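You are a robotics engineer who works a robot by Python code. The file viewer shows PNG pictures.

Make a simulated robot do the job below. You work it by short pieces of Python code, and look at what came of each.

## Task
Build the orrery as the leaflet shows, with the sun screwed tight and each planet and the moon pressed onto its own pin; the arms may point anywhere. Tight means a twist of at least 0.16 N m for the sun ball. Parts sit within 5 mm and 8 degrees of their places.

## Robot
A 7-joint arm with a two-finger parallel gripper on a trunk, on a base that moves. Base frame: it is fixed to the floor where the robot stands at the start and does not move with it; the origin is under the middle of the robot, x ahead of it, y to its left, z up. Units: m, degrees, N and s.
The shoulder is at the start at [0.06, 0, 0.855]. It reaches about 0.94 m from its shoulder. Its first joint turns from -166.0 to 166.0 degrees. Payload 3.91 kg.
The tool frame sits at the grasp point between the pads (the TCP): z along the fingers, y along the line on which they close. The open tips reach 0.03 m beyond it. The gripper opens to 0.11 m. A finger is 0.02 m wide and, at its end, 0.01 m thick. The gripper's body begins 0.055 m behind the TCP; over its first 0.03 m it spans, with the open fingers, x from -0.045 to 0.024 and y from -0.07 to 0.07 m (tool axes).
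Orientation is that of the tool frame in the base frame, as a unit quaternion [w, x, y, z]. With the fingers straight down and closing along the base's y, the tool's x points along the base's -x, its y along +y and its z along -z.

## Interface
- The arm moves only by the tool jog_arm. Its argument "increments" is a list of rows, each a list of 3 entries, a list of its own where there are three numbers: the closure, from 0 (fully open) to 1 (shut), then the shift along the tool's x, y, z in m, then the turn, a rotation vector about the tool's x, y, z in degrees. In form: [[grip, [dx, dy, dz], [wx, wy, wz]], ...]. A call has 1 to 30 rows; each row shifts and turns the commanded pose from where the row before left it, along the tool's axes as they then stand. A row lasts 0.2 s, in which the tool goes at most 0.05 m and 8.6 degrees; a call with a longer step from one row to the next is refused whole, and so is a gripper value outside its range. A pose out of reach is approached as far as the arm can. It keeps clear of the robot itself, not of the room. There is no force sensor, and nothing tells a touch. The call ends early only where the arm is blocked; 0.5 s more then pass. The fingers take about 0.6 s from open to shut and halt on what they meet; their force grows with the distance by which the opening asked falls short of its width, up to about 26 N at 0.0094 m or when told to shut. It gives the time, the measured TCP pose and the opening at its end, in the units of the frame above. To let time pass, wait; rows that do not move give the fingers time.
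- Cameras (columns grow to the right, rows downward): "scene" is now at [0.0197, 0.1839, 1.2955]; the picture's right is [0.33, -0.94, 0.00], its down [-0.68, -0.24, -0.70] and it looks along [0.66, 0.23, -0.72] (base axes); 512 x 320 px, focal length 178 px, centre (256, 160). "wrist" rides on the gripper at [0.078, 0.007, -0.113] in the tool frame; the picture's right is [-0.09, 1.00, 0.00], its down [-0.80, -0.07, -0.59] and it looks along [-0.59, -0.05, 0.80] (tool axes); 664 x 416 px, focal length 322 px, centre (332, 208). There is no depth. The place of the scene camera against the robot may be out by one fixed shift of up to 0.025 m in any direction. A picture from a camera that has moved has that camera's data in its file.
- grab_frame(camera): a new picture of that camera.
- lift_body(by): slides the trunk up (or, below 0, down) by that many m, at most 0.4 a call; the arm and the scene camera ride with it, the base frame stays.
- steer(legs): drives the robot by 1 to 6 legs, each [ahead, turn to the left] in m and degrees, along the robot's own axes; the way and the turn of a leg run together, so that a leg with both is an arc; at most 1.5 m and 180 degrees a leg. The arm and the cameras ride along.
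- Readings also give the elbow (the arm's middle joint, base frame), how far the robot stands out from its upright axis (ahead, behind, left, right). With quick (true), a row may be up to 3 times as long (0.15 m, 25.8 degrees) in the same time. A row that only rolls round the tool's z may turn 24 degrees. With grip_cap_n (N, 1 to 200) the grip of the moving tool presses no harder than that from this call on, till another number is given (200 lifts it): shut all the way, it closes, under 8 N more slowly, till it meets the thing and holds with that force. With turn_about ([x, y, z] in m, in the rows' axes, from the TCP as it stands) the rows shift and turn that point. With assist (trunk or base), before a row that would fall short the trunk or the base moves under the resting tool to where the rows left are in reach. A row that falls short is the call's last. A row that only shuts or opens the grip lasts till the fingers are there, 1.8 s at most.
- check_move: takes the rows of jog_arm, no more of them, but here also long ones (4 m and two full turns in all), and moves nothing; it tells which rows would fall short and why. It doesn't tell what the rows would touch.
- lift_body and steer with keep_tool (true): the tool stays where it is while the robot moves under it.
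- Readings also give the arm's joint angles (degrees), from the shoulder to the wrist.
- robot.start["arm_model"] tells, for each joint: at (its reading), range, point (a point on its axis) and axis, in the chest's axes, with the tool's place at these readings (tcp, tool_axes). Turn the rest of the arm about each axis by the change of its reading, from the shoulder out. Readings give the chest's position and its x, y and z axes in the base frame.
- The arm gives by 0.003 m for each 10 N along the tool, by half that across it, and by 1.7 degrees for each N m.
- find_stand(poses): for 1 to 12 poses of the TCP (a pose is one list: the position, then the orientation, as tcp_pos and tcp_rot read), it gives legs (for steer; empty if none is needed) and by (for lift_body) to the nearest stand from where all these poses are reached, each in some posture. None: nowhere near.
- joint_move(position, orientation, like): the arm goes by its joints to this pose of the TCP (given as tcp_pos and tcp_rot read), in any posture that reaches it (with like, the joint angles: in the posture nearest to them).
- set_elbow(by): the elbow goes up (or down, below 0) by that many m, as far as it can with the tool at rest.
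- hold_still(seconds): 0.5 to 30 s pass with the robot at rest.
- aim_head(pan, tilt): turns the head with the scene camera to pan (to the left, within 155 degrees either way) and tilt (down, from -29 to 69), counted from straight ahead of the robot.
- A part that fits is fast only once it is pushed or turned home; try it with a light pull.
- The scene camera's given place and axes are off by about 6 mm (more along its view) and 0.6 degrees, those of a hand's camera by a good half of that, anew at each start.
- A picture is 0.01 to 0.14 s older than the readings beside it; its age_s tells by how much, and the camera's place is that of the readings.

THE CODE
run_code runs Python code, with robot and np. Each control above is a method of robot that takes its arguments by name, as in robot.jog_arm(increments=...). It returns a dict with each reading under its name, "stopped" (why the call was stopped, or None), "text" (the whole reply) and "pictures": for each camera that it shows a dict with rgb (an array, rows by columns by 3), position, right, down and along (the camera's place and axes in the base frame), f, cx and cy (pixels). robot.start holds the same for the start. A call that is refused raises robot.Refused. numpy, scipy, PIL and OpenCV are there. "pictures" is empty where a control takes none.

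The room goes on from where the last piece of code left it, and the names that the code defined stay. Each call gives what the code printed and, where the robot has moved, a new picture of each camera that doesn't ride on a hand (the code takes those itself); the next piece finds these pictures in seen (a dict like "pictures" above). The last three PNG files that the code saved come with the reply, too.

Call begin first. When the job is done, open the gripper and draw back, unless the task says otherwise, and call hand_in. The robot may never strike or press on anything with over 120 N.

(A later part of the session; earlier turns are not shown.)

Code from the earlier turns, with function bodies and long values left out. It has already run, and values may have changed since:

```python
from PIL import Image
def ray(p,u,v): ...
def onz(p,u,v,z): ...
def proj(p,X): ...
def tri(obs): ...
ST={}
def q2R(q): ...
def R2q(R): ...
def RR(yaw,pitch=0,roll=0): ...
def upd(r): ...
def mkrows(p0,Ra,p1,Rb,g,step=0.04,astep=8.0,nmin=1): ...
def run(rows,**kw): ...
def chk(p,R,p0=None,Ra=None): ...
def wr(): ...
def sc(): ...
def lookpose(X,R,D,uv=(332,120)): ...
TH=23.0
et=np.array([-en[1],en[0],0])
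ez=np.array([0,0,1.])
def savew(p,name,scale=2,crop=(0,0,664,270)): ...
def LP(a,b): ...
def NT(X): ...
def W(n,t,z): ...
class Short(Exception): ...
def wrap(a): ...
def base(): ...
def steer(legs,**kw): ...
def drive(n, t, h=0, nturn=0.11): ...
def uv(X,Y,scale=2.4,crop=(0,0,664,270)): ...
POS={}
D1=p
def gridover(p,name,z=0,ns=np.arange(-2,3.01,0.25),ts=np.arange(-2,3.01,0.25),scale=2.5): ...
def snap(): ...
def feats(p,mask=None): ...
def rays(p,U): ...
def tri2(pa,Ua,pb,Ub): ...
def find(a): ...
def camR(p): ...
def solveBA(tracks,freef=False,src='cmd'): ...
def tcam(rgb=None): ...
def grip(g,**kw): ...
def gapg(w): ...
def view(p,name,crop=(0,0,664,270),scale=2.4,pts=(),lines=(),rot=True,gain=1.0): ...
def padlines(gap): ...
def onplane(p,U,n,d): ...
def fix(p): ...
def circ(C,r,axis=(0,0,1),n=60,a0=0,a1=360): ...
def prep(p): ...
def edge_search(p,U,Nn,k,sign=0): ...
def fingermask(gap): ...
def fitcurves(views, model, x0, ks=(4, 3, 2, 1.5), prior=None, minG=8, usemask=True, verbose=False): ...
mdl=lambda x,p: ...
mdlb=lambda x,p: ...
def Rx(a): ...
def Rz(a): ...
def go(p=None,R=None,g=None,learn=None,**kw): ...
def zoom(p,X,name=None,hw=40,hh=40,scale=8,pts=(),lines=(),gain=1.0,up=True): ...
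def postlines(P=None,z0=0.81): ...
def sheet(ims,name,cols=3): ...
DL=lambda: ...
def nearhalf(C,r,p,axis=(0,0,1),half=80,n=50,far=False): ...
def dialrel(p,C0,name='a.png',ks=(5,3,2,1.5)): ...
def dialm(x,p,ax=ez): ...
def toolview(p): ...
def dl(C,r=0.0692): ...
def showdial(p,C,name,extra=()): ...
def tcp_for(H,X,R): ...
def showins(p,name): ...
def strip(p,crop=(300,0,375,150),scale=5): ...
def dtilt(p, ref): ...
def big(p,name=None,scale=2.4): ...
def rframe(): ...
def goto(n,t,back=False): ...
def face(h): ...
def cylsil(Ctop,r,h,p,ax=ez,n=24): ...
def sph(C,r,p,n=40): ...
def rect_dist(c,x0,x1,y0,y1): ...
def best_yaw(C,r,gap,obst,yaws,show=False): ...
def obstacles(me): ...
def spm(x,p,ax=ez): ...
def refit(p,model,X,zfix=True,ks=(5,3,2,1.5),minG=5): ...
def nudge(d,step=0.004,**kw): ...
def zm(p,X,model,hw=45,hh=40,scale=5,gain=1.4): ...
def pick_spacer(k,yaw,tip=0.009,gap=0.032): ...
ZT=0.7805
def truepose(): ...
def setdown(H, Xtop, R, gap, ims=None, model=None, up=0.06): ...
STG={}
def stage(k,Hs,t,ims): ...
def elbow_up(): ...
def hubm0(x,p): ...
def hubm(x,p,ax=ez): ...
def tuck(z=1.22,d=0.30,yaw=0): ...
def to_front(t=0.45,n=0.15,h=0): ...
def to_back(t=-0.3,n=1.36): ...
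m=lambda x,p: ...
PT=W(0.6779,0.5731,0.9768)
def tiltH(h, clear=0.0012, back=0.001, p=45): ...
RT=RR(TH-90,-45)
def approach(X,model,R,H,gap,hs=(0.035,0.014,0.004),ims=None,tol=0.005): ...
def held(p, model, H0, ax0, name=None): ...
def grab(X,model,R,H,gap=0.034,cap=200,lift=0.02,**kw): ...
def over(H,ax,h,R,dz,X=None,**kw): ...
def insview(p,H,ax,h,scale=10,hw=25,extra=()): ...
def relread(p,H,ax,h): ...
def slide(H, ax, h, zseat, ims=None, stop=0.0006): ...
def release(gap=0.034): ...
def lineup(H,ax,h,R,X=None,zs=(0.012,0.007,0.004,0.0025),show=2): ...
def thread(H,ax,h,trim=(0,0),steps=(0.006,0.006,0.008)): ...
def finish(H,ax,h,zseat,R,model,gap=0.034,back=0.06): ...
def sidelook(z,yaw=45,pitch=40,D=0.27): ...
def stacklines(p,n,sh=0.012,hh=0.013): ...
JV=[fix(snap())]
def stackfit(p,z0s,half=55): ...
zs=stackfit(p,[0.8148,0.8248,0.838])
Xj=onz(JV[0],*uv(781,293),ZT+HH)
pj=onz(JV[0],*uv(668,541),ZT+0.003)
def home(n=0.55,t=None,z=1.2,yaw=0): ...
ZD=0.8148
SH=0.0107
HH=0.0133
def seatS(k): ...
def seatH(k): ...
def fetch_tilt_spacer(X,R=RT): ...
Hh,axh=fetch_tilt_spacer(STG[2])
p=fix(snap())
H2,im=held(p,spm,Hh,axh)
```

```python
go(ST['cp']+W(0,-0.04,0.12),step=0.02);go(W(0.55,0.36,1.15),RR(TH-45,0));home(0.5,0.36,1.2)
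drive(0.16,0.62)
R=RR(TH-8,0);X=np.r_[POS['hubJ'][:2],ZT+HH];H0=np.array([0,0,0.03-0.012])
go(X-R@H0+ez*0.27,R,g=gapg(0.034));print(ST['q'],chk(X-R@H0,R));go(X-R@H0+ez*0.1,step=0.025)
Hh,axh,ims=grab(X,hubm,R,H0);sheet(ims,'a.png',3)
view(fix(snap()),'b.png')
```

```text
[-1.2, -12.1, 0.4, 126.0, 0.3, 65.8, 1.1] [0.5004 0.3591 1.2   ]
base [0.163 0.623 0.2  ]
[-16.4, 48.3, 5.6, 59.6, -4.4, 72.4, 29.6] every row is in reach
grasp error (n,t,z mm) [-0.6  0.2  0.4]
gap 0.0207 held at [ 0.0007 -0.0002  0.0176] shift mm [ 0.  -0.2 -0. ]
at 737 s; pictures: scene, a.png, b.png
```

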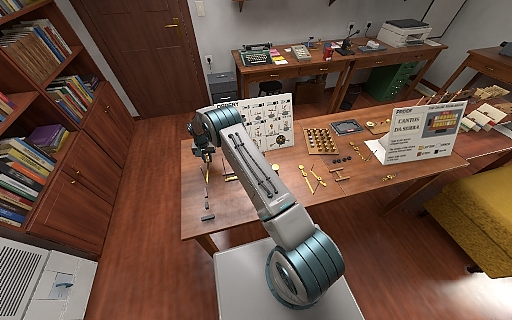

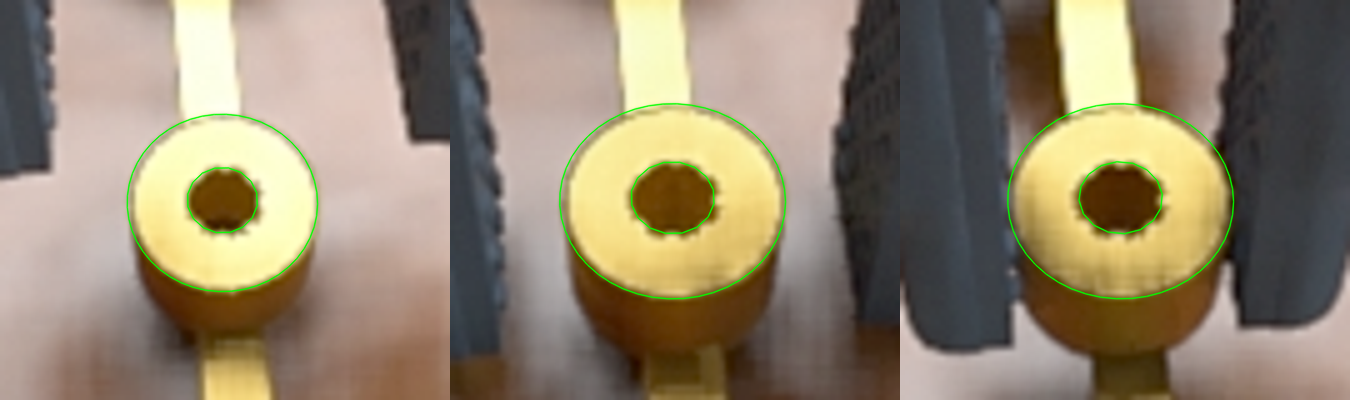

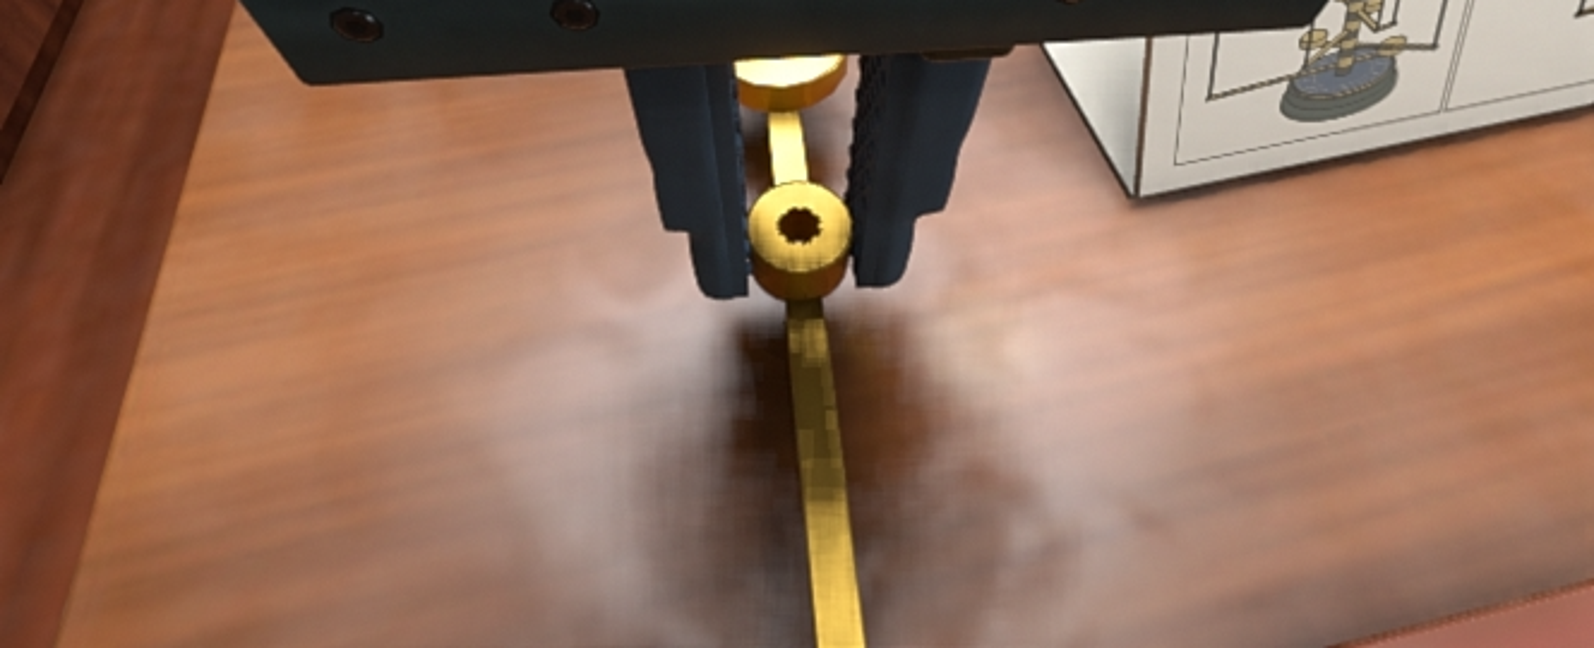

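```python
go(np.r_[ST['cp'][:2],1.07],step=0.02)
R=RR(TH-90,0);go(W(0.535,0.62,1.07),R,step=0.03);print(ST['q']);go(W(0.535,0.62,0.88),step=0.02)
ims=[];POS['hubJ']=setdown(Hh,W(0.535,0.62,ZT+HH),R,0.034,ims,hubm,up=0.1);print(NT(POS['hubJ']),ST['q'])
X=POS['hubJ'];H0=tiltH(HH)
go(X-RT@H0+ez*0.17,RT,step=0.03);print(ST['q'],chk(X-RT@H0,RT))
```

```text
[-16.0, 2.9, -16.7, 135.8, 1.1, 41.2, 88.8]
rest error [0.0552 2.0135 0.4391]
[0.5343 0.621  0.7938] [-7.0, 25.1, -7.5, 141.2, 12.9, 14.1, 78.0]
[46.9, 30.5, 22.6, 134.7, 41.8, 46.2, 27.7] every row is in reach
at 754 s; pictures: scene
```

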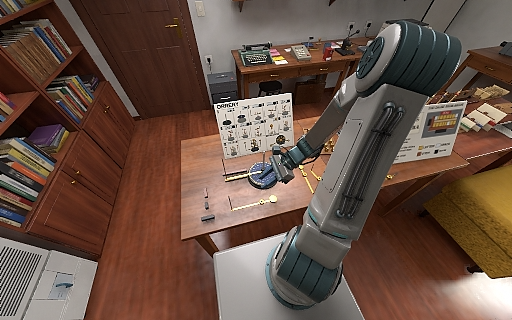

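```python
Hh,axh,ims=grab(X,hubm,RT,H0)
go(np.r_[ST['cp'][:2],1.07],step=0.02)
RJ=RR(TH-55,-45)
over(Hh,axh,HH,RJ,0.06,step=0.02);print(ST['q'],NT(ST['r']['elbow']))
print(chk(np.r_[PT[:2],seatH(2)]-RJ@(Hh-axh*HH),RJ))
p=lineup(Hh,axh,HH,RJ);H2,im=held(p,hubm,Hh,axh);print((H2-Hh)*1000)
sheet(ims+[im],'b.png',4);Image.fromarray(insview(p,Hh,axh,HH)).save('a.png')
```

```text
grasp error (n,t,z mm) [0.  0.5 1.3]
gap 0.0205 held at [-0.0007 -0.0001  0.0203] shift mm [ 0.2 -0.1  0.1]
[33.6, 43.0, 23.9, 87.5, 13.6, 86.0, 39.6] [0.462  0.4758 1.3871]
every row is in reach
read offset [-0.7566 -0.7533  3.3164]
[ 0.0766 -0.0141  0.0444]
at 771 s; pictures: scene, b.png, a.png
```

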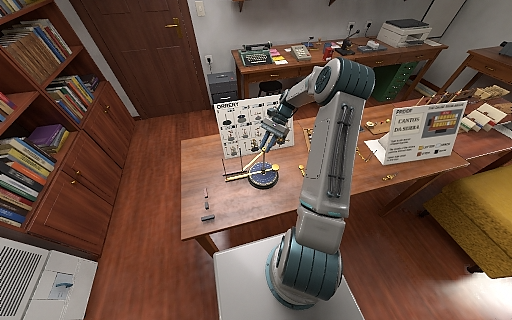

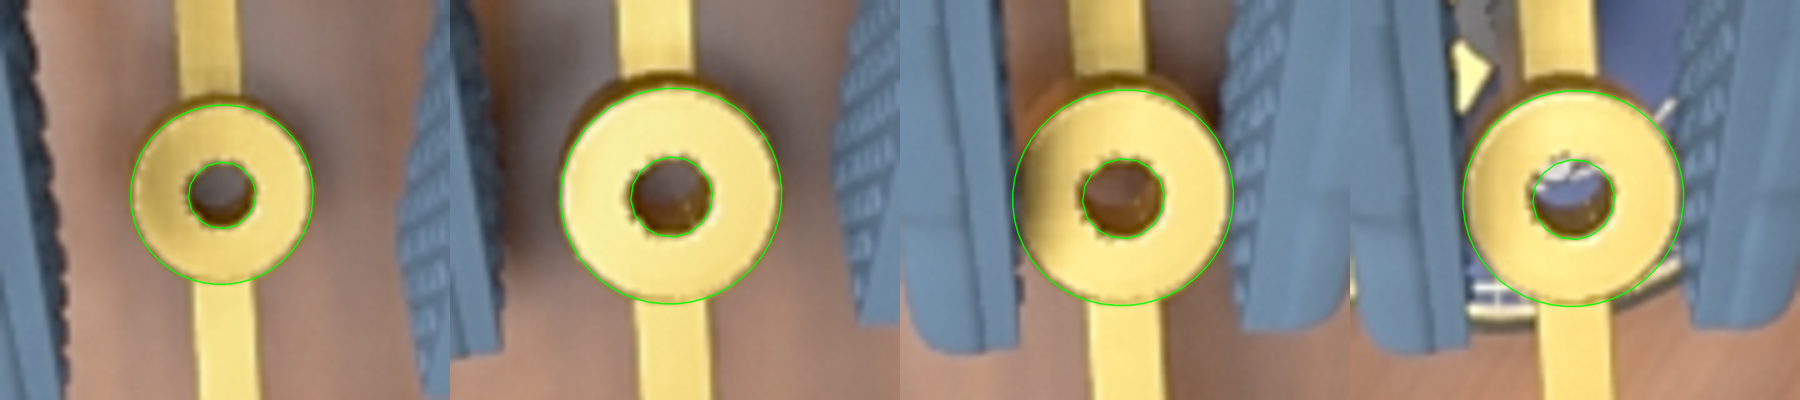

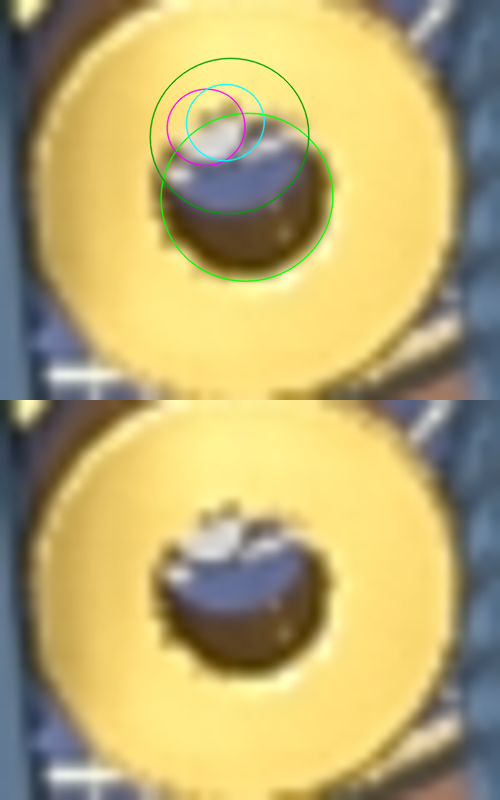

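```python
def thread_finish(H,ax,h,model,seat,R,trim,**kw):
    thread(H,ax,h,trim=trim)
    p=fix(snap());H2,im=held(p,model,H,ax);print('slip',(H2-H)*1000)
    if relread(p,H,ax,h)[2]<-15 and np.linalg.norm(H2-H)<0.0008: finish(H,ax,h,seat,R,model,**kw)
    else: print('NOT FINISHED')
thread_finish(Hh,axh,HH,hubm,seatH(2),RJ,(0.0005,0.0005))
```

```text
[ 0.9853  1.451  -3.9069] 0.0205 lag -1.0 [-0.14 -0.16 -0.39]
[  1.5107   0.5447 -10.9065] 0.0205 lag -2.0 [-0.14 -0.16 -0.39]
[ -0.4935   0.0369 -18.0145] 0.0205 lag -1.2 [-0.06  0.19 -0.13]
slip [ 0.0372 -0.0826  0.0165]
  bottom above seat mm 109.3 xy [-0.5  0. ] lag -1.2
  bottom above seat mm 67.8 xy [-0.6  0.6] lag -2.6
  bottom above seat mm 28.7 xy [-0.1  0.2] lag -1.7
  bottom above seat mm 7.6 xy [-1.2  1.6] lag 1.3
  bottom above seat mm 3.3 xy [0.1 0.2] lag -0.0
  end 1.1
at 787 s; pictures: scene, a.png, b.png
```

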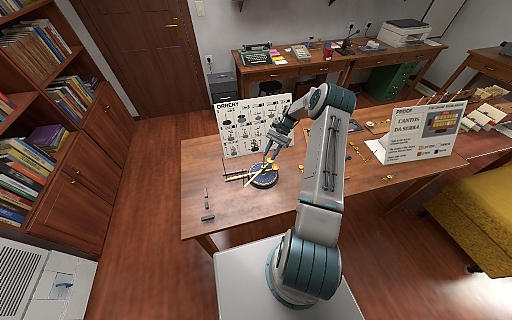

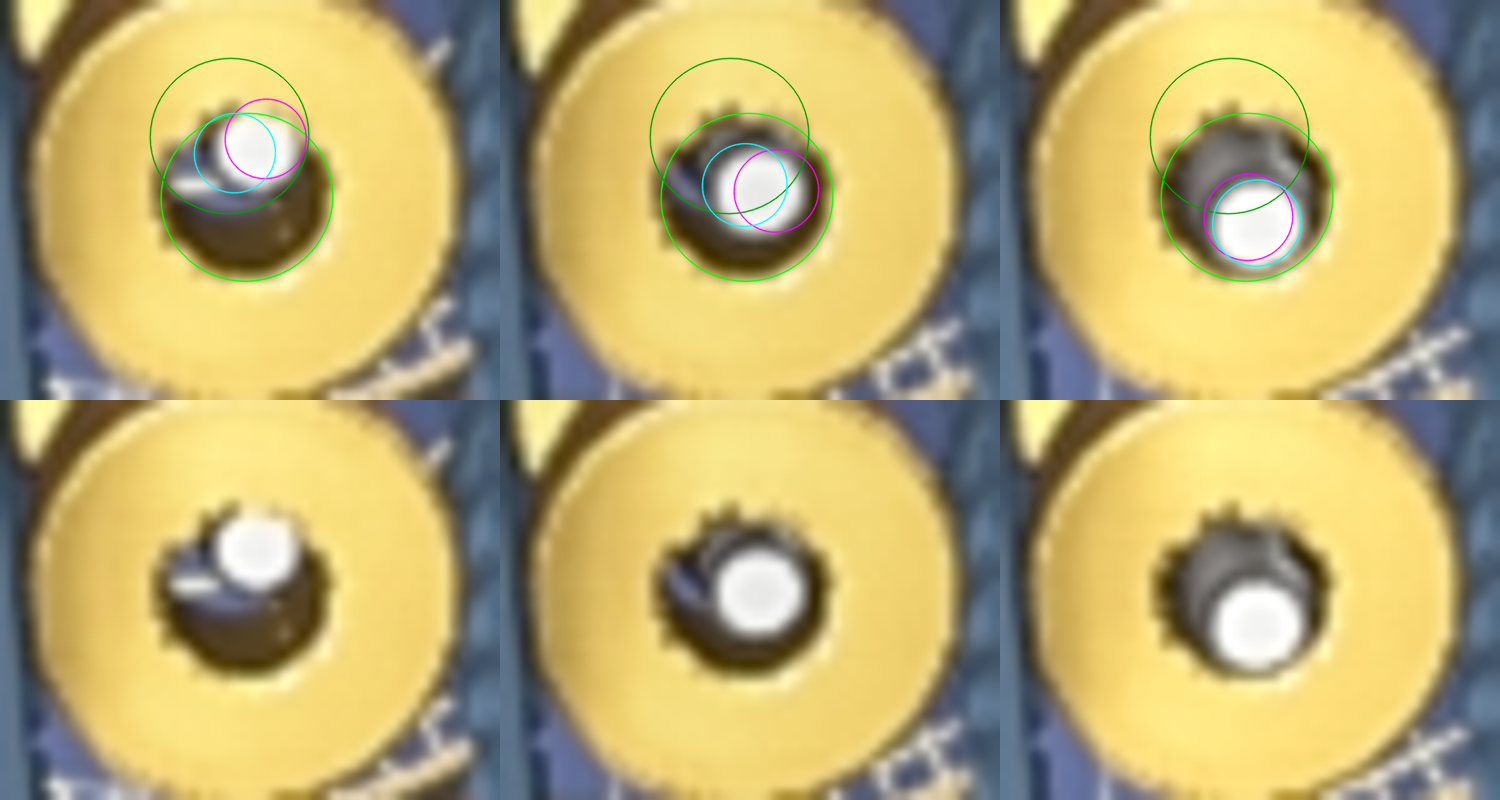

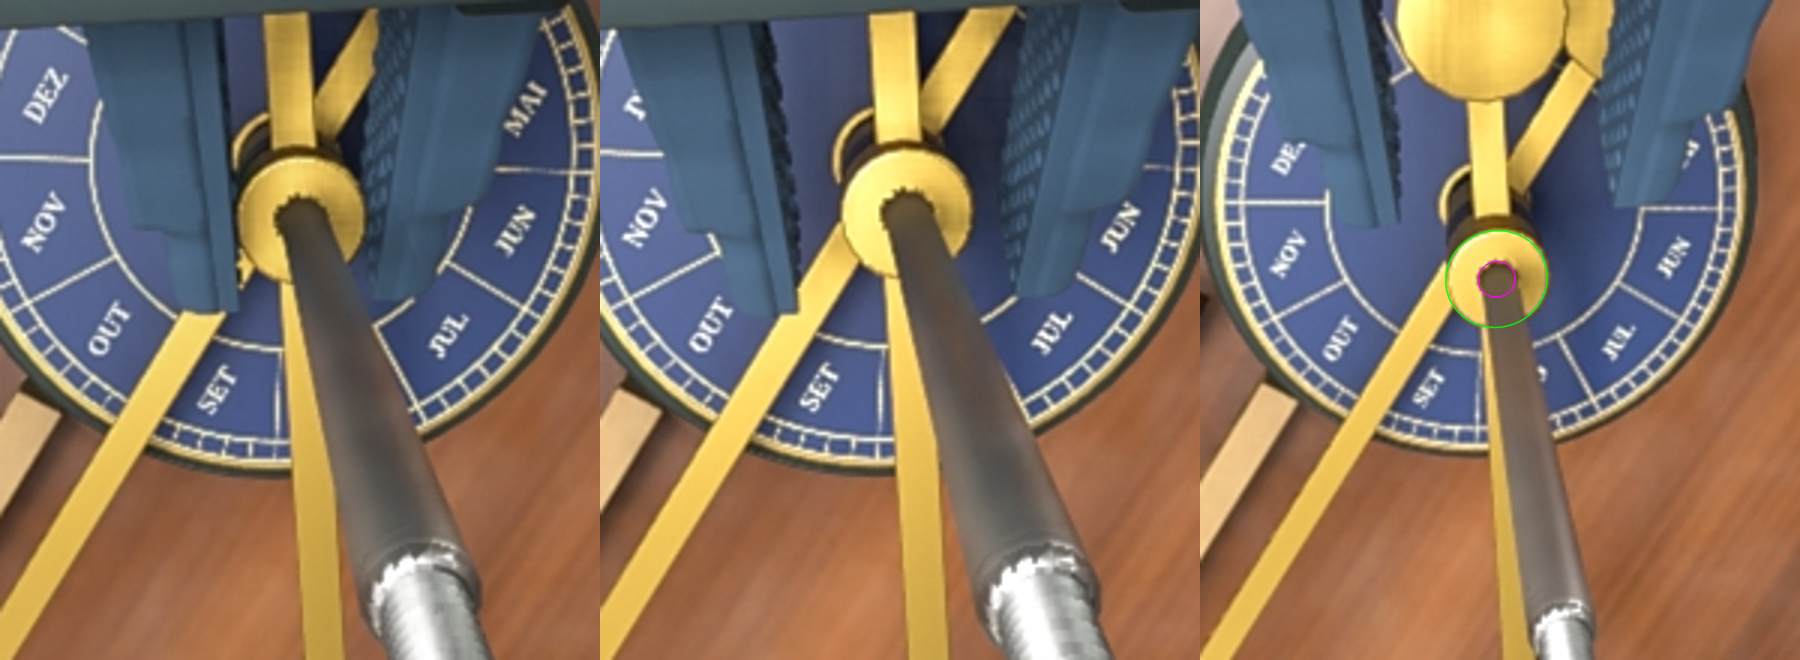

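```python
go(ST['cp']+W(0.01,-0.03,0.12),step=0.02);go(W(0.58,0.5,1.16),RR(TH-45,0));home(0.5,0.62,1.2)
drive(0.15,0.33)
go(W(0.6,0.25,1.1),RR(TH-90,0))
R3=RR(TH-115,-45)
def fetch_tilt_spacer(X,Rp=RT,R=RT):
    X=np.r_[X[:2],ZT+SH];H0=tiltH(SH)
    go(X-Rp@H0+ez*0.2,Rp,g=gapg(0.034));print(ST['q'])
    H,ax,ims=grab(X,spm,Rp,H0)
    go(np.r_[ST['cp'][:2],1.05],step=0.03)
    over(H,ax,SH,R,0.05,step=0.03)
    p=lineup(H,ax,SH,R);H2,im=held(p,spm,H,ax);print('slip',(H2-H)*1000,ST['q'])
    sheet(ims+[im],'b.png',4);Image.fromarray(insview(p,H,ax,SH)).save('a.png')
    return H,ax
Hh,axh=fetch_tilt_spacer(STG[3],R3,RT)
```

```text
[1.7, -13.9, 1.2, 127.5, 0.4, 66.3, -0.8] [0.5007 0.6202 1.2   ]
base [ 0.151  0.326 -0.1  ]
[40.4, 36.4, 2.6, 107.5, 49.9, 60.6, 41.3]
grasp error (n,t,z mm) [ 0.5  0.7 -0.9]
gap 0.0204 held at [-0.0041 -0.0002  0.0238] shift mm [ 0.  -0.2  0. ]
read offset [ 1.4174 -1.7938  2.39  ]
slip [ 0.1684 -0.0674  0.0967] [6.2, 36.5, 21.5, 111.4, 56.2, 39.2, 53.8]
at 831 s; pictures: scene, b.png, a.png
```

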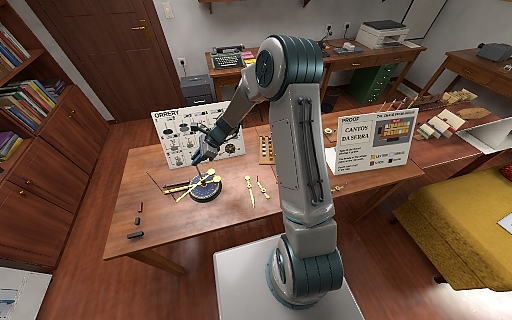

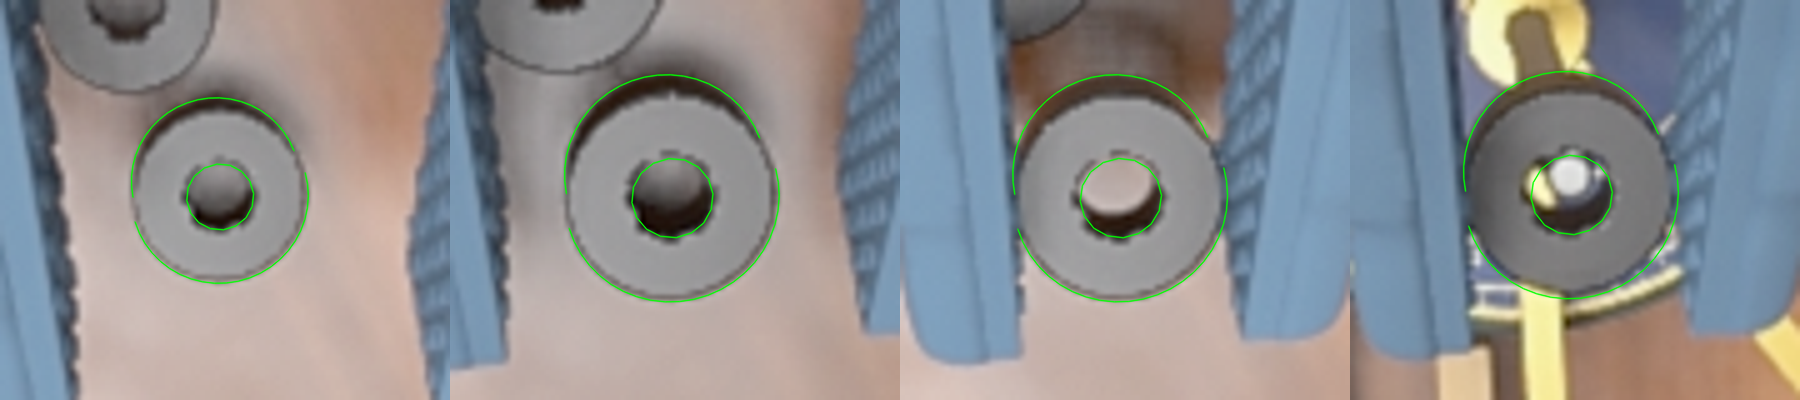

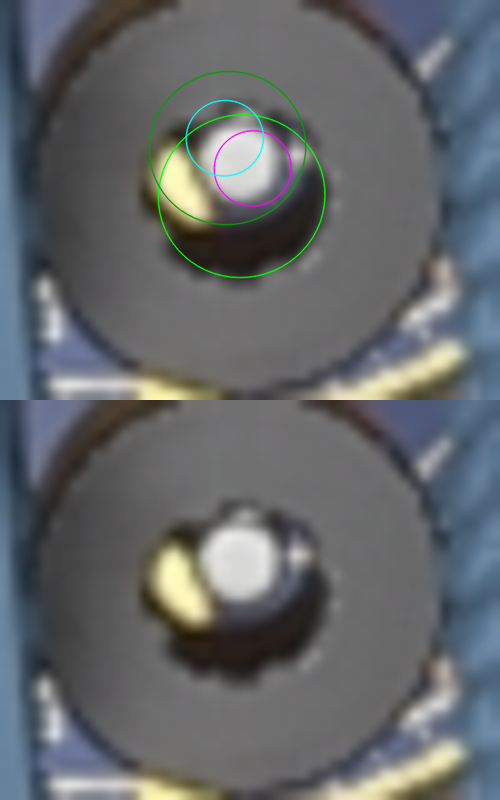

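```python
nudge(W(-0.0005,0.0007,-0.0005),step=0.002);p=fix(snap());Image.fromarray(insview(p,Hh,axh,SH)).save('c.png');e=relread(p,Hh,axh,SH);print(e)
if np.hypot(*e[:2])<1.7: thread_finish(Hh,axh,SH,spm,seatS(3),RT,(0,0))
```

```text
[ 0.4151 -1.1846  2.7341]
[ 0.4178  0.0314 -5.4946] 0.0204 lag -0.9 [ 0.25 -0.16 -0.14]
[ -0.1988  -0.9046 -12.3599] 0.0204 lag -1.7 [ 0.28 -0.18 -0.05]
[ -0.1128  -0.0863 -17.7692] 0.0204 lag 0.8 [ 0.42  0.03 -0.06]
slip [ 0.0819 -0.0908  0.0432]
  bottom above seat mm 96.2 xy [-0.1 -0.1] lag 0.8
  bottom above seat mm 54.4 xy [ 0.6 -0.6] lag -0.9
  bottom above seat mm 14.2 xy [0.1 0.4] lag -1.1
  bottom above seat mm 4.4 xy [0.7 0.3] lag -1.3
  end 1.7
at 844 s; pictures: scene, c.png, a.png, b.png
```

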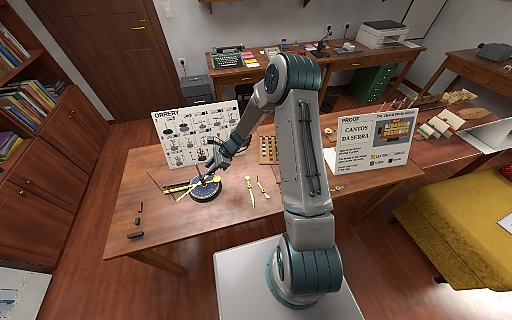

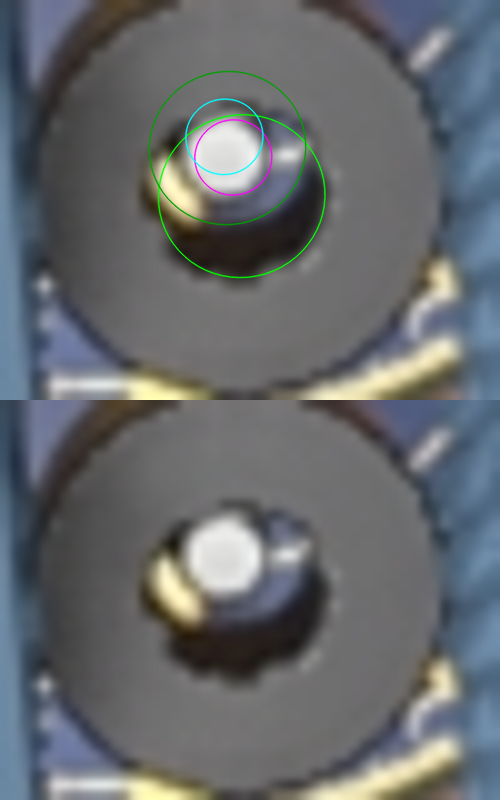

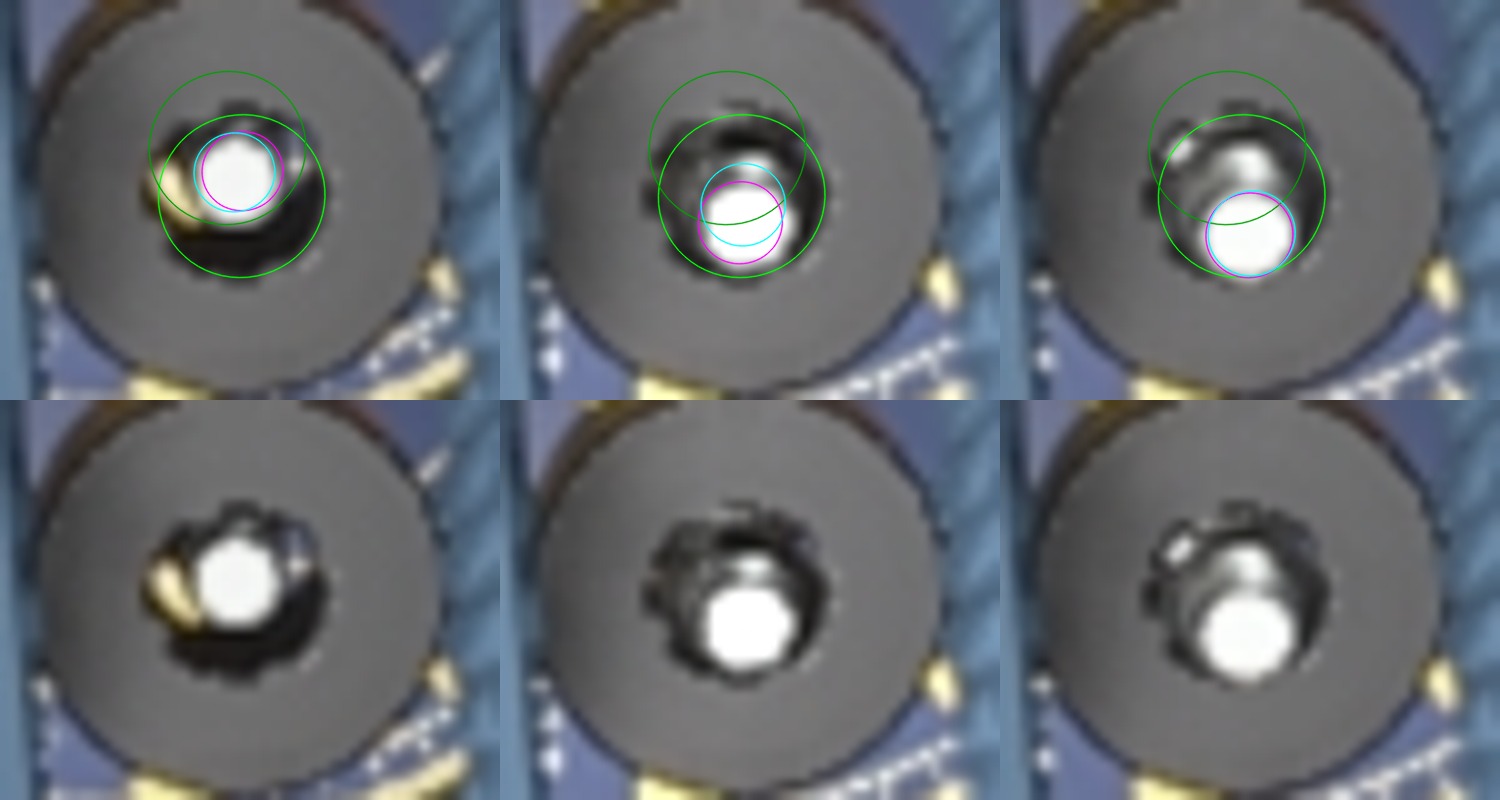

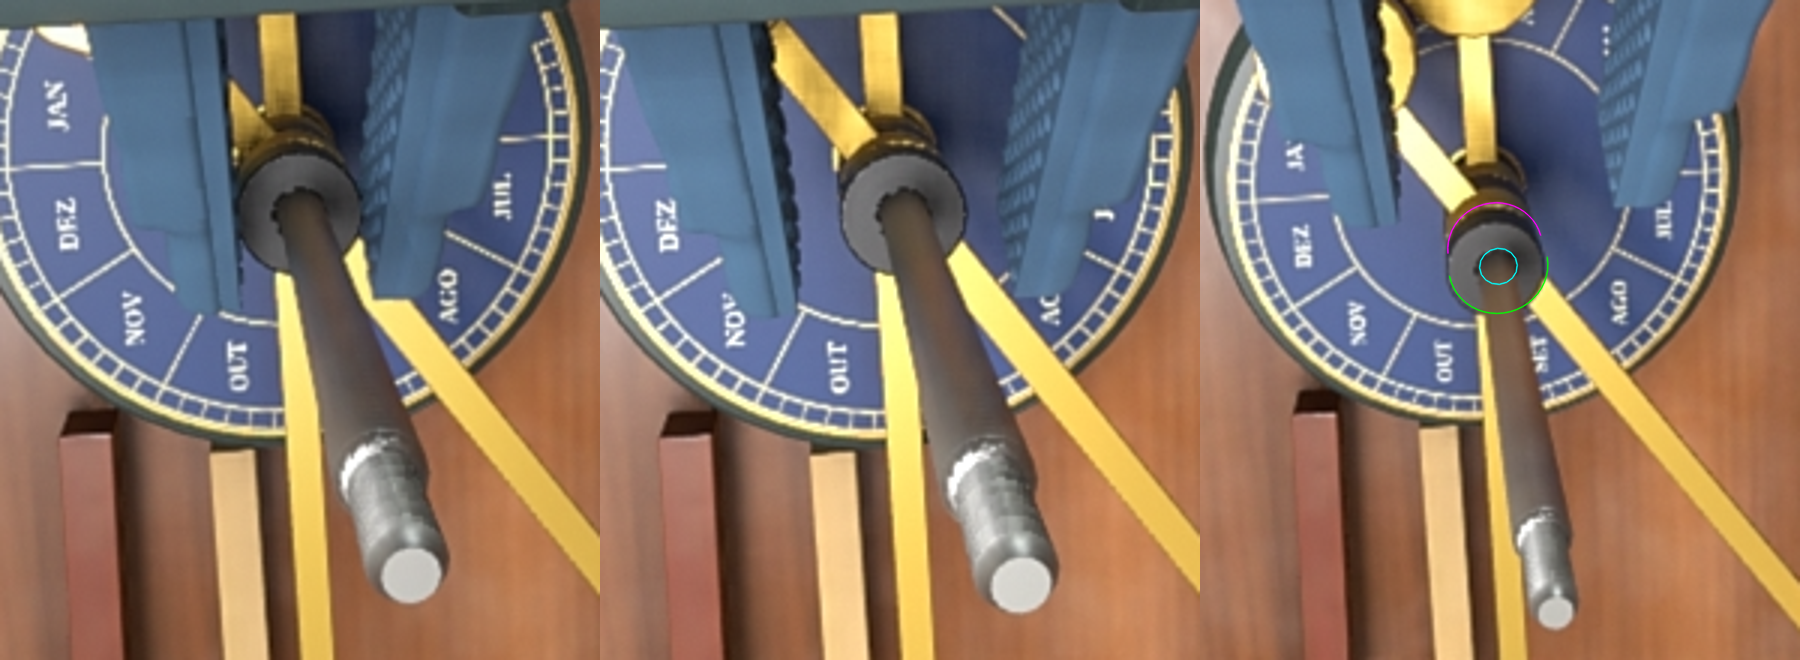

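```python
go(ST['cp']+W(0,-0.04,0.10),step=0.02);go(W(0.58,0.33,1.12),RR(TH-45,0),g=0);home(0.55,0.30,1.12)
go(W(0.60,0.32,1.0),RR(TH,-12));MV=[fix(snap())];view(MV[0],'a.png')
go(W(0.60,0.1,1.05),RR(TH,-12));go(W(0.60,0.03,1.02),RR(TH,-12));MV.append(fix(snap()));view(MV[1],'b.png');print(ST['q'])
```

```text
[10.7, 0.4, 6.5, 127.8, 0.2, 51.7, -4.3] [0.5492 0.3002 1.1204]
[28.9, 33.1, -7.0, 99.9, -3.7, 57.0, -33.2]
at 853 s; pictures: scene, a.png, b.png
```

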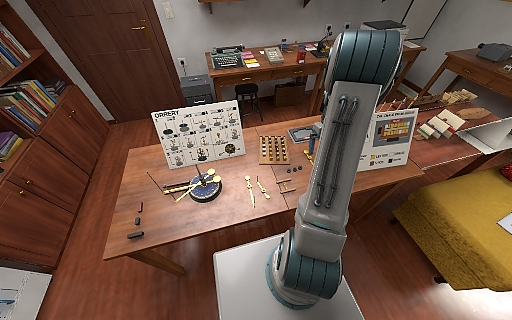

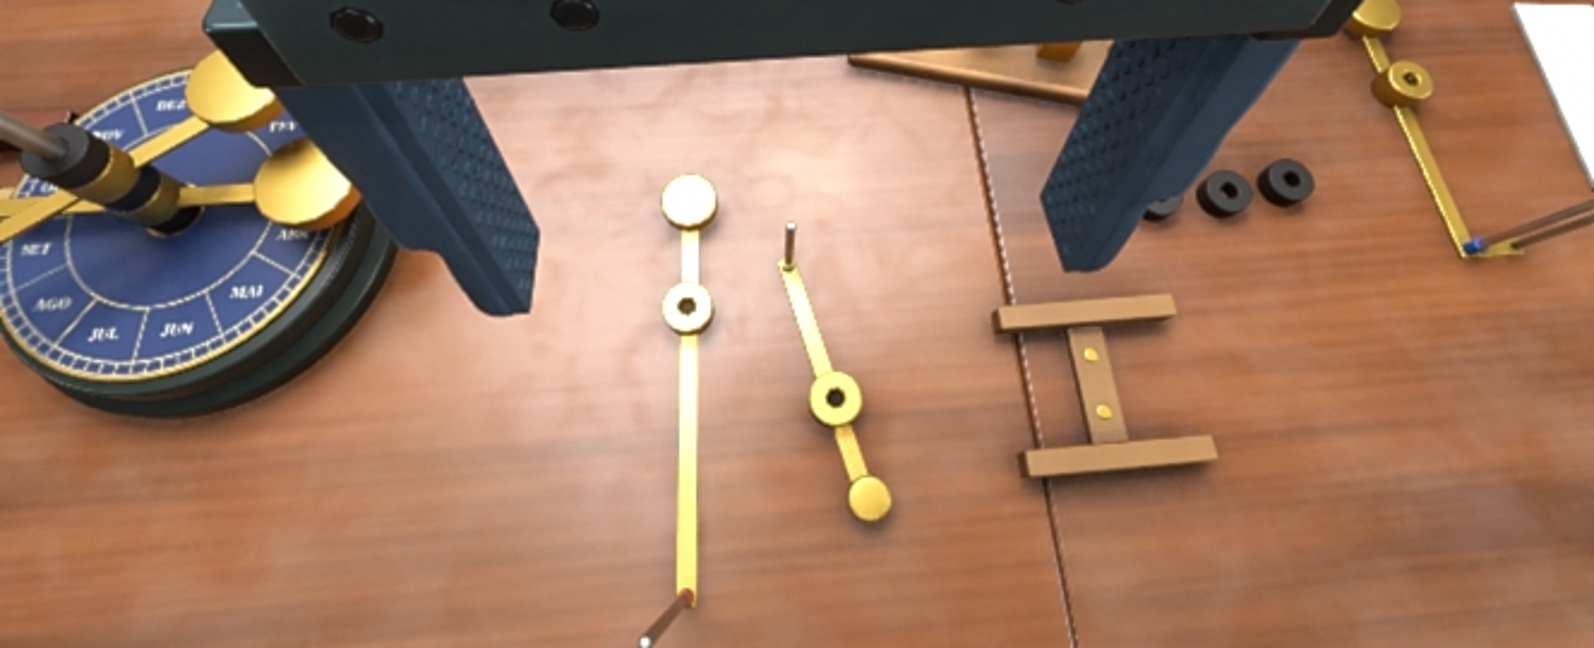

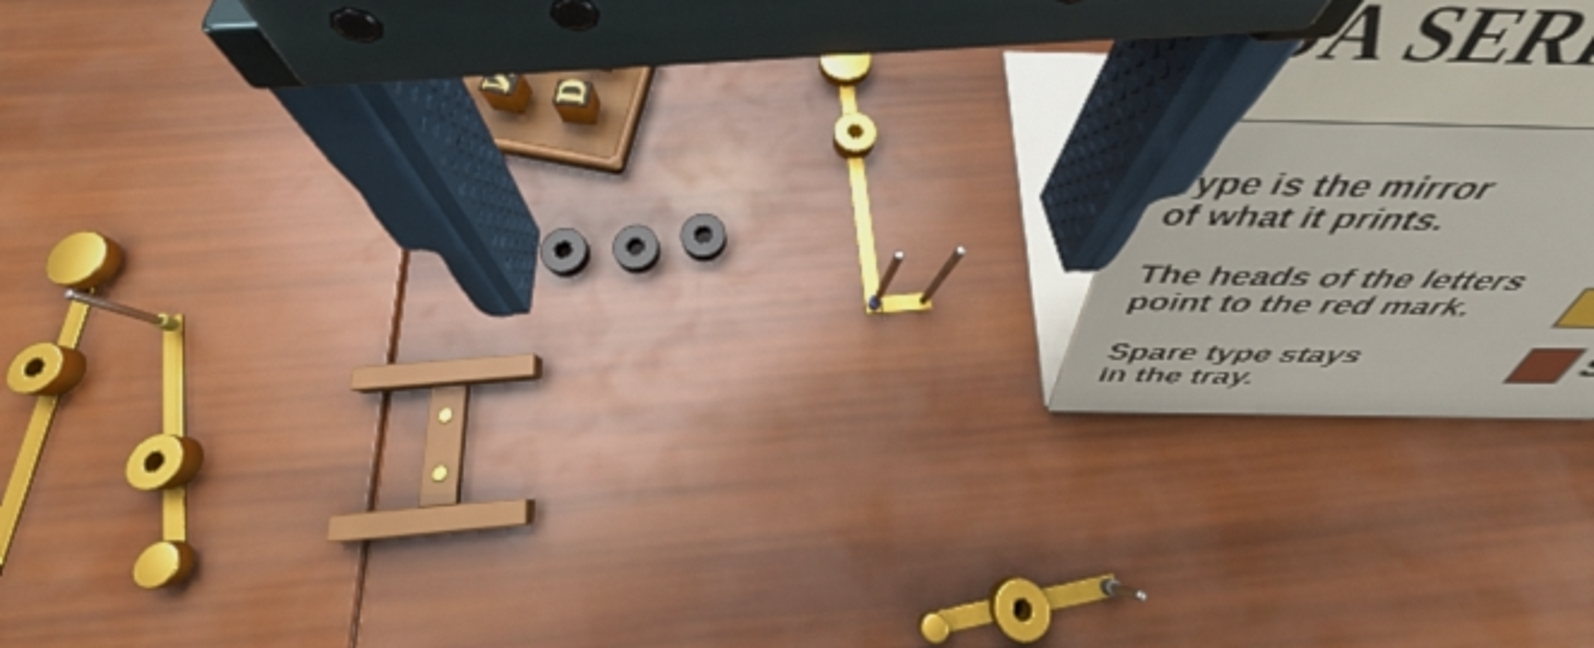

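```python
ARM={}
for k,(i,hub,pin,top) in dict(mars=(0,(687,306),(686,598),(645,643)),venus=(0,(836,398),(789,267),(791,227)),earth=(1,(855,131),(873,305),(898,255)),mercury=(1,(1022,608),(1108,586),(1141,595))).items():
    p=MV[i];X=refit(p,hubm,onz(p,*uv(*hub),ZT+HH));Pn=onz(p,*uv(*pin),ZT+0.004);d=NT(Pn-X)
    ARM[k]=dict(X=X,az=np.degrees(np.arctan2(d[1],d[0])),L=np.hypot(*d[:2]));print(k,NT(X),ARM[k]['az'],ARM[k]['L'],NT(Pn))
print('moon pin',NT(onz(MV[1],*uv(925,301),ZT+0.003)),'earth pin top',NT(tri([(MV[1],*uv(898,255)),(fix(D1),*uv(1423,73))])[0]),NT(tri([(MV[1],*uv(961,250)),(fix(D1),*uv(1495,70))])[0]))
for k,a in zip((6,5,4),[(564,250),(637,246),(704,235)]): STG[k]=refit(MV[1],spm,onz(MV[1],*uv(*a),ZT+SH));print(k,NT(STG[k]))
go(W(0.60,0.2,1.08),RR(TH,0))
A=ARM['mars'];R=RR(TH+A['az']+180,0);X=A['X'];H0=np.array([0,0,0.03-0.012])
go(X-R@H0+ez*0.2,R,g=gapg(0.034));go(X-R@H0+ez*0.1,step=0.025)
Hh,axh,ims=grab(X,hubm,R,H0)
go(np.r_[ST['cp'][:2],0.95],step=0.02)
R=RR(TH-90,0);go(W(0.54,0.42,0.95),R,step=0.03);go(W(0.535,0.46,0.88),step=0.02)
ARM['mars']['X']=setdown(Hh,W(0.535,0.46,ZT+HH),R,0.034,ims,hubm,up=0.1);print(NT(ARM['mars']['X']),ST['q'])
sheet(ims,'a.png',4)
```

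```text
mars [0.626  0.3581 0.7938] 177.8892789884309 0.11136963947618006 [0.5147 0.3622 0.7845]
venus [0.5829 0.2976 0.7938] 13.594314672508345 0.061622851097768716 [0.6428 0.3121 0.7845]
earth [ 0.7148 -0.0153  0.7938] 179.6611284039194 0.08738642647242335 [ 0.6274 -0.0148  0.7845]
mercury [ 0.4989 -0.0577  0.7938] -84.24981616100506 0.04053745957814321 [ 0.503  -0.098   0.7845]
moon pin [ 0.6276 -0.0401  0.7835] earth pin top [ 0.6285 -0.0151  0.8624] [ 0.629  -0.0402  0.861 ]
6 [0.6637 0.1306 0.7912]
5 [0.6628 0.0966 0.7912]
4 [0.6665 0.0641 0.7912]
grasp error (n,t,z mm) [-0.5 -0.8  0.4]
gap 0.0205 held at [ 0.0004 -0.0002  0.0175] shift mm [-0.1 -0.2 -0.1]
rest error [-1.0335  1.5306 -0.2178]
[0.5336 0.4606 0.7938] [-38.4, 28.5, -17.5, 135.0, 25.4, 19.2, 88.6]
at 876 s; pictures: scene, a.png
```

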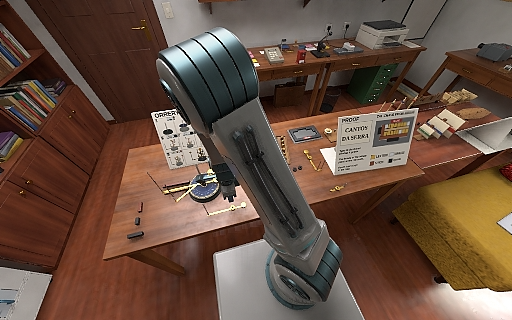

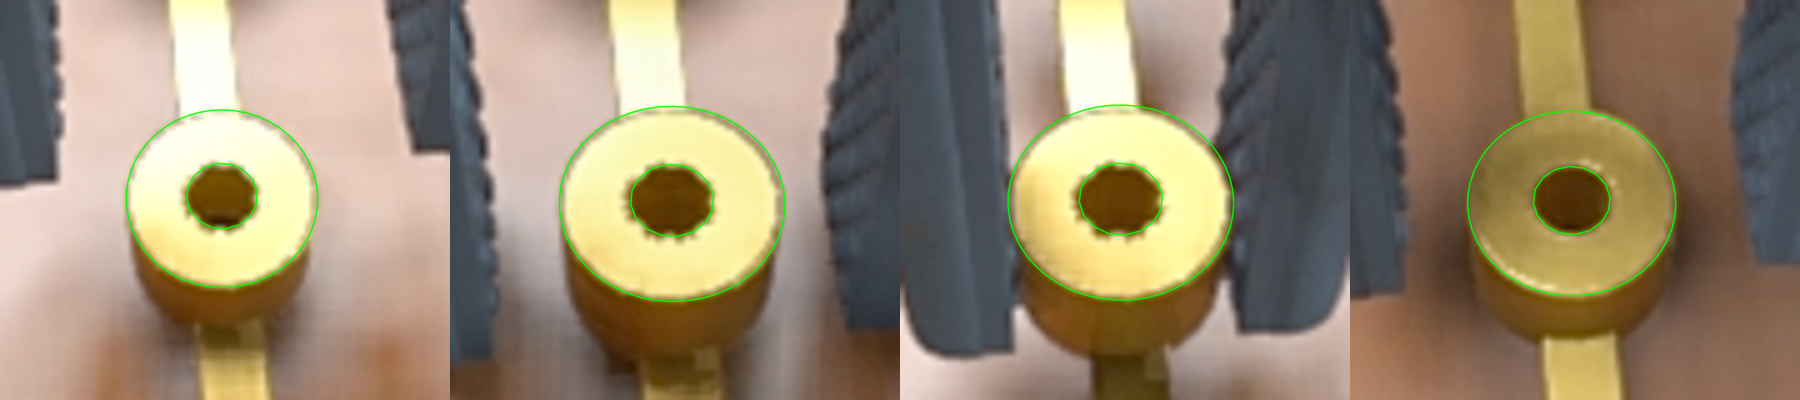

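```python
def lineup(H,ax,h,R,X=None,zs=(0.012,0.008,0.005,0.0025)):
    X=PT if X is None else X
    over(H,ax,h,R,0.035,X,step=0.02);over(H,ax,h,R,0.017,X,step=0.004)
    for k,z in enumerate(zs):
        p=fix(snap());e=p['P']+p['R']@(H-ax*h)-X
        g=(0.6,0.4,0.3,0.2)[k]
        nudge([-g*e[0],-g*e[1],z-e[2]],step=0.002)
    p=fix(snap());print('read offset',NT(p['P']+p['R']@(H-ax*h)-X)*1000)
    return p
X=ARM['mars']['X'];H0=tiltH(HH)
go(X-RT@H0+ez*0.17,RT,step=0.03);print(ST['q'],chk(X-RT@H0,RT))
Hh,axh,ims=grab(X,hubm,RT,H0)
go(np.r_[ST['cp'][:2],1.07],step=0.02)
RM=RR(TH-128,-45)
over(Hh,axh,HH,RM,0.06,step=0.02);print(ST['q'],NT(ST['r']['elbow']))
print(chk(np.r_[PT[:2],seatH(3)]-RM@(Hh-axh*HH),RM))
p=lineup(Hh,axh,HH,RM);H2,im=held(p,hubm,Hh,axh);print((H2-Hh)*1000)
sheet(ims+[im],'b.png',4);Image.fromarray(insview(p,Hh,axh,HH)).save('a.png')
```

```text
[25.3, 28.4, 23.6, 140.0, 65.9, 37.6, 24.2] every row is in reach
grasp error (n,t,z mm) [ 0.4  1.1 -1.4]
gap 0.0204 held at [-0.0022 -0.0002  0.0225] shift mm [ 0.1 -0.2  0.1]
[8.6, 21.3, 31.2, 126.6, 104.4, 13.4, 44.5] [0.3784 0.3167 1.474 ]
every row is in reach
read offset [ 0.6387 -0.1315  3.8895]
[0.0756 0.0604 0.0488]
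at 896 s; pictures: scene, b.png, a.png
```

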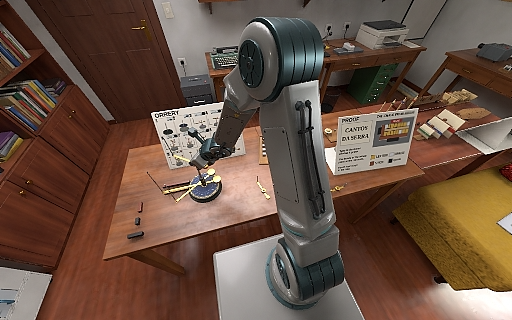

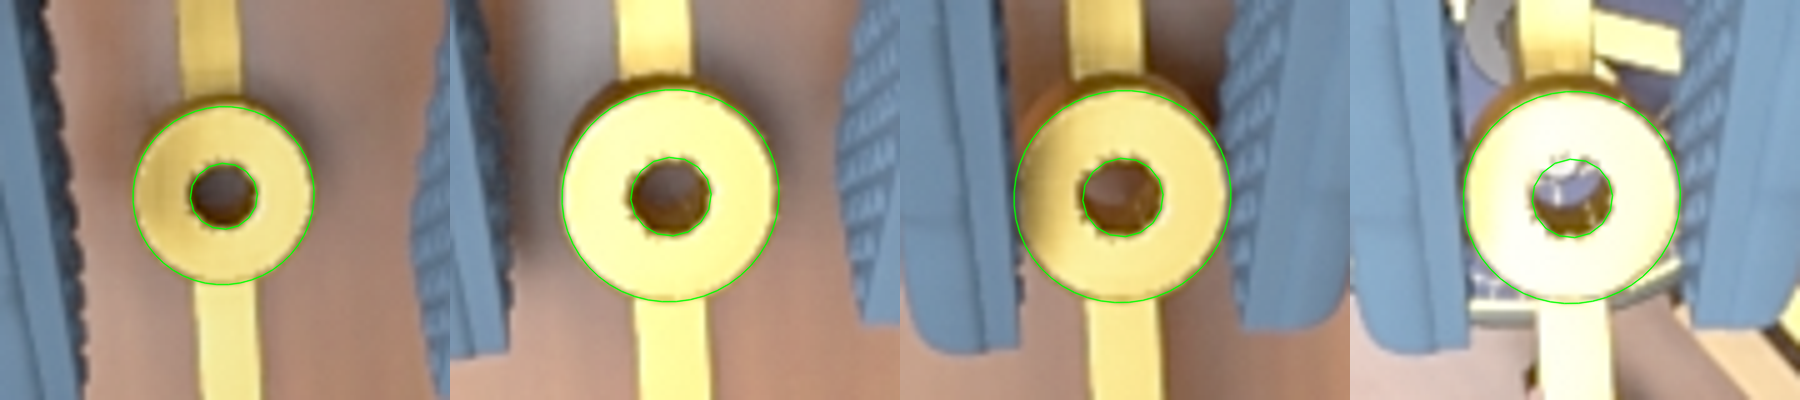

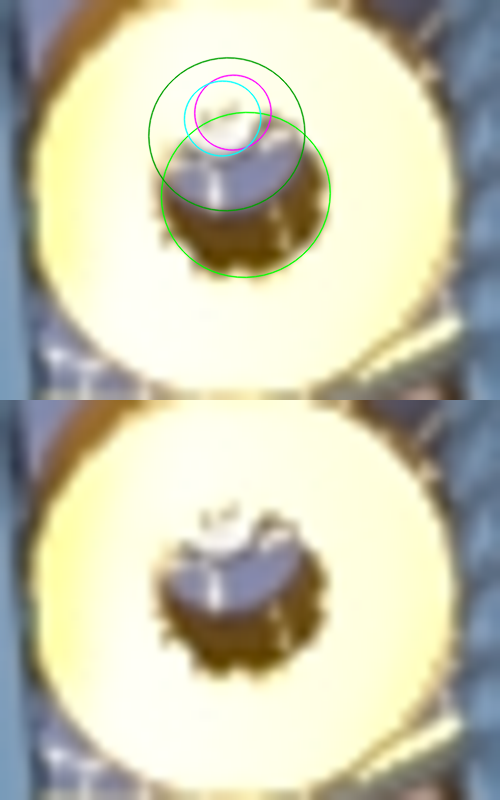

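```python
thread_finish(Hh,axh,HH,hubm,seatH(3),RM,(0,0));print(ST['q'])
```

```text
[ 0.9599  0.1476 -2.5221] 0.0204 lag -0.9 [-0.07 -0.29  0.01]
[ 0.1975  0.3677 -8.7296] 0.0204 lag -1.1 [-0.1  -0.32  0.09]
[  1.0611   0.1642 -16.5153] 0.0204 lag -0.9 [-0.09 -0.44 -0.06]
slip [0.0588 0.0184 0.0361]
  bottom above seat mm 86.8 xy [1.1 0.2] lag -0.9
  bottom above seat mm 46.5 xy [0.6 0. ] lag -1.2
  bottom above seat mm 5.0 xy [ 1.1 -0.3] lag -2.6
  end 1.6
[-7.5, 33.9, 8.3, 134.3, 136.4, 32.8, 6.6]
at 908 s; pictures: scene, a.png, b.png
```

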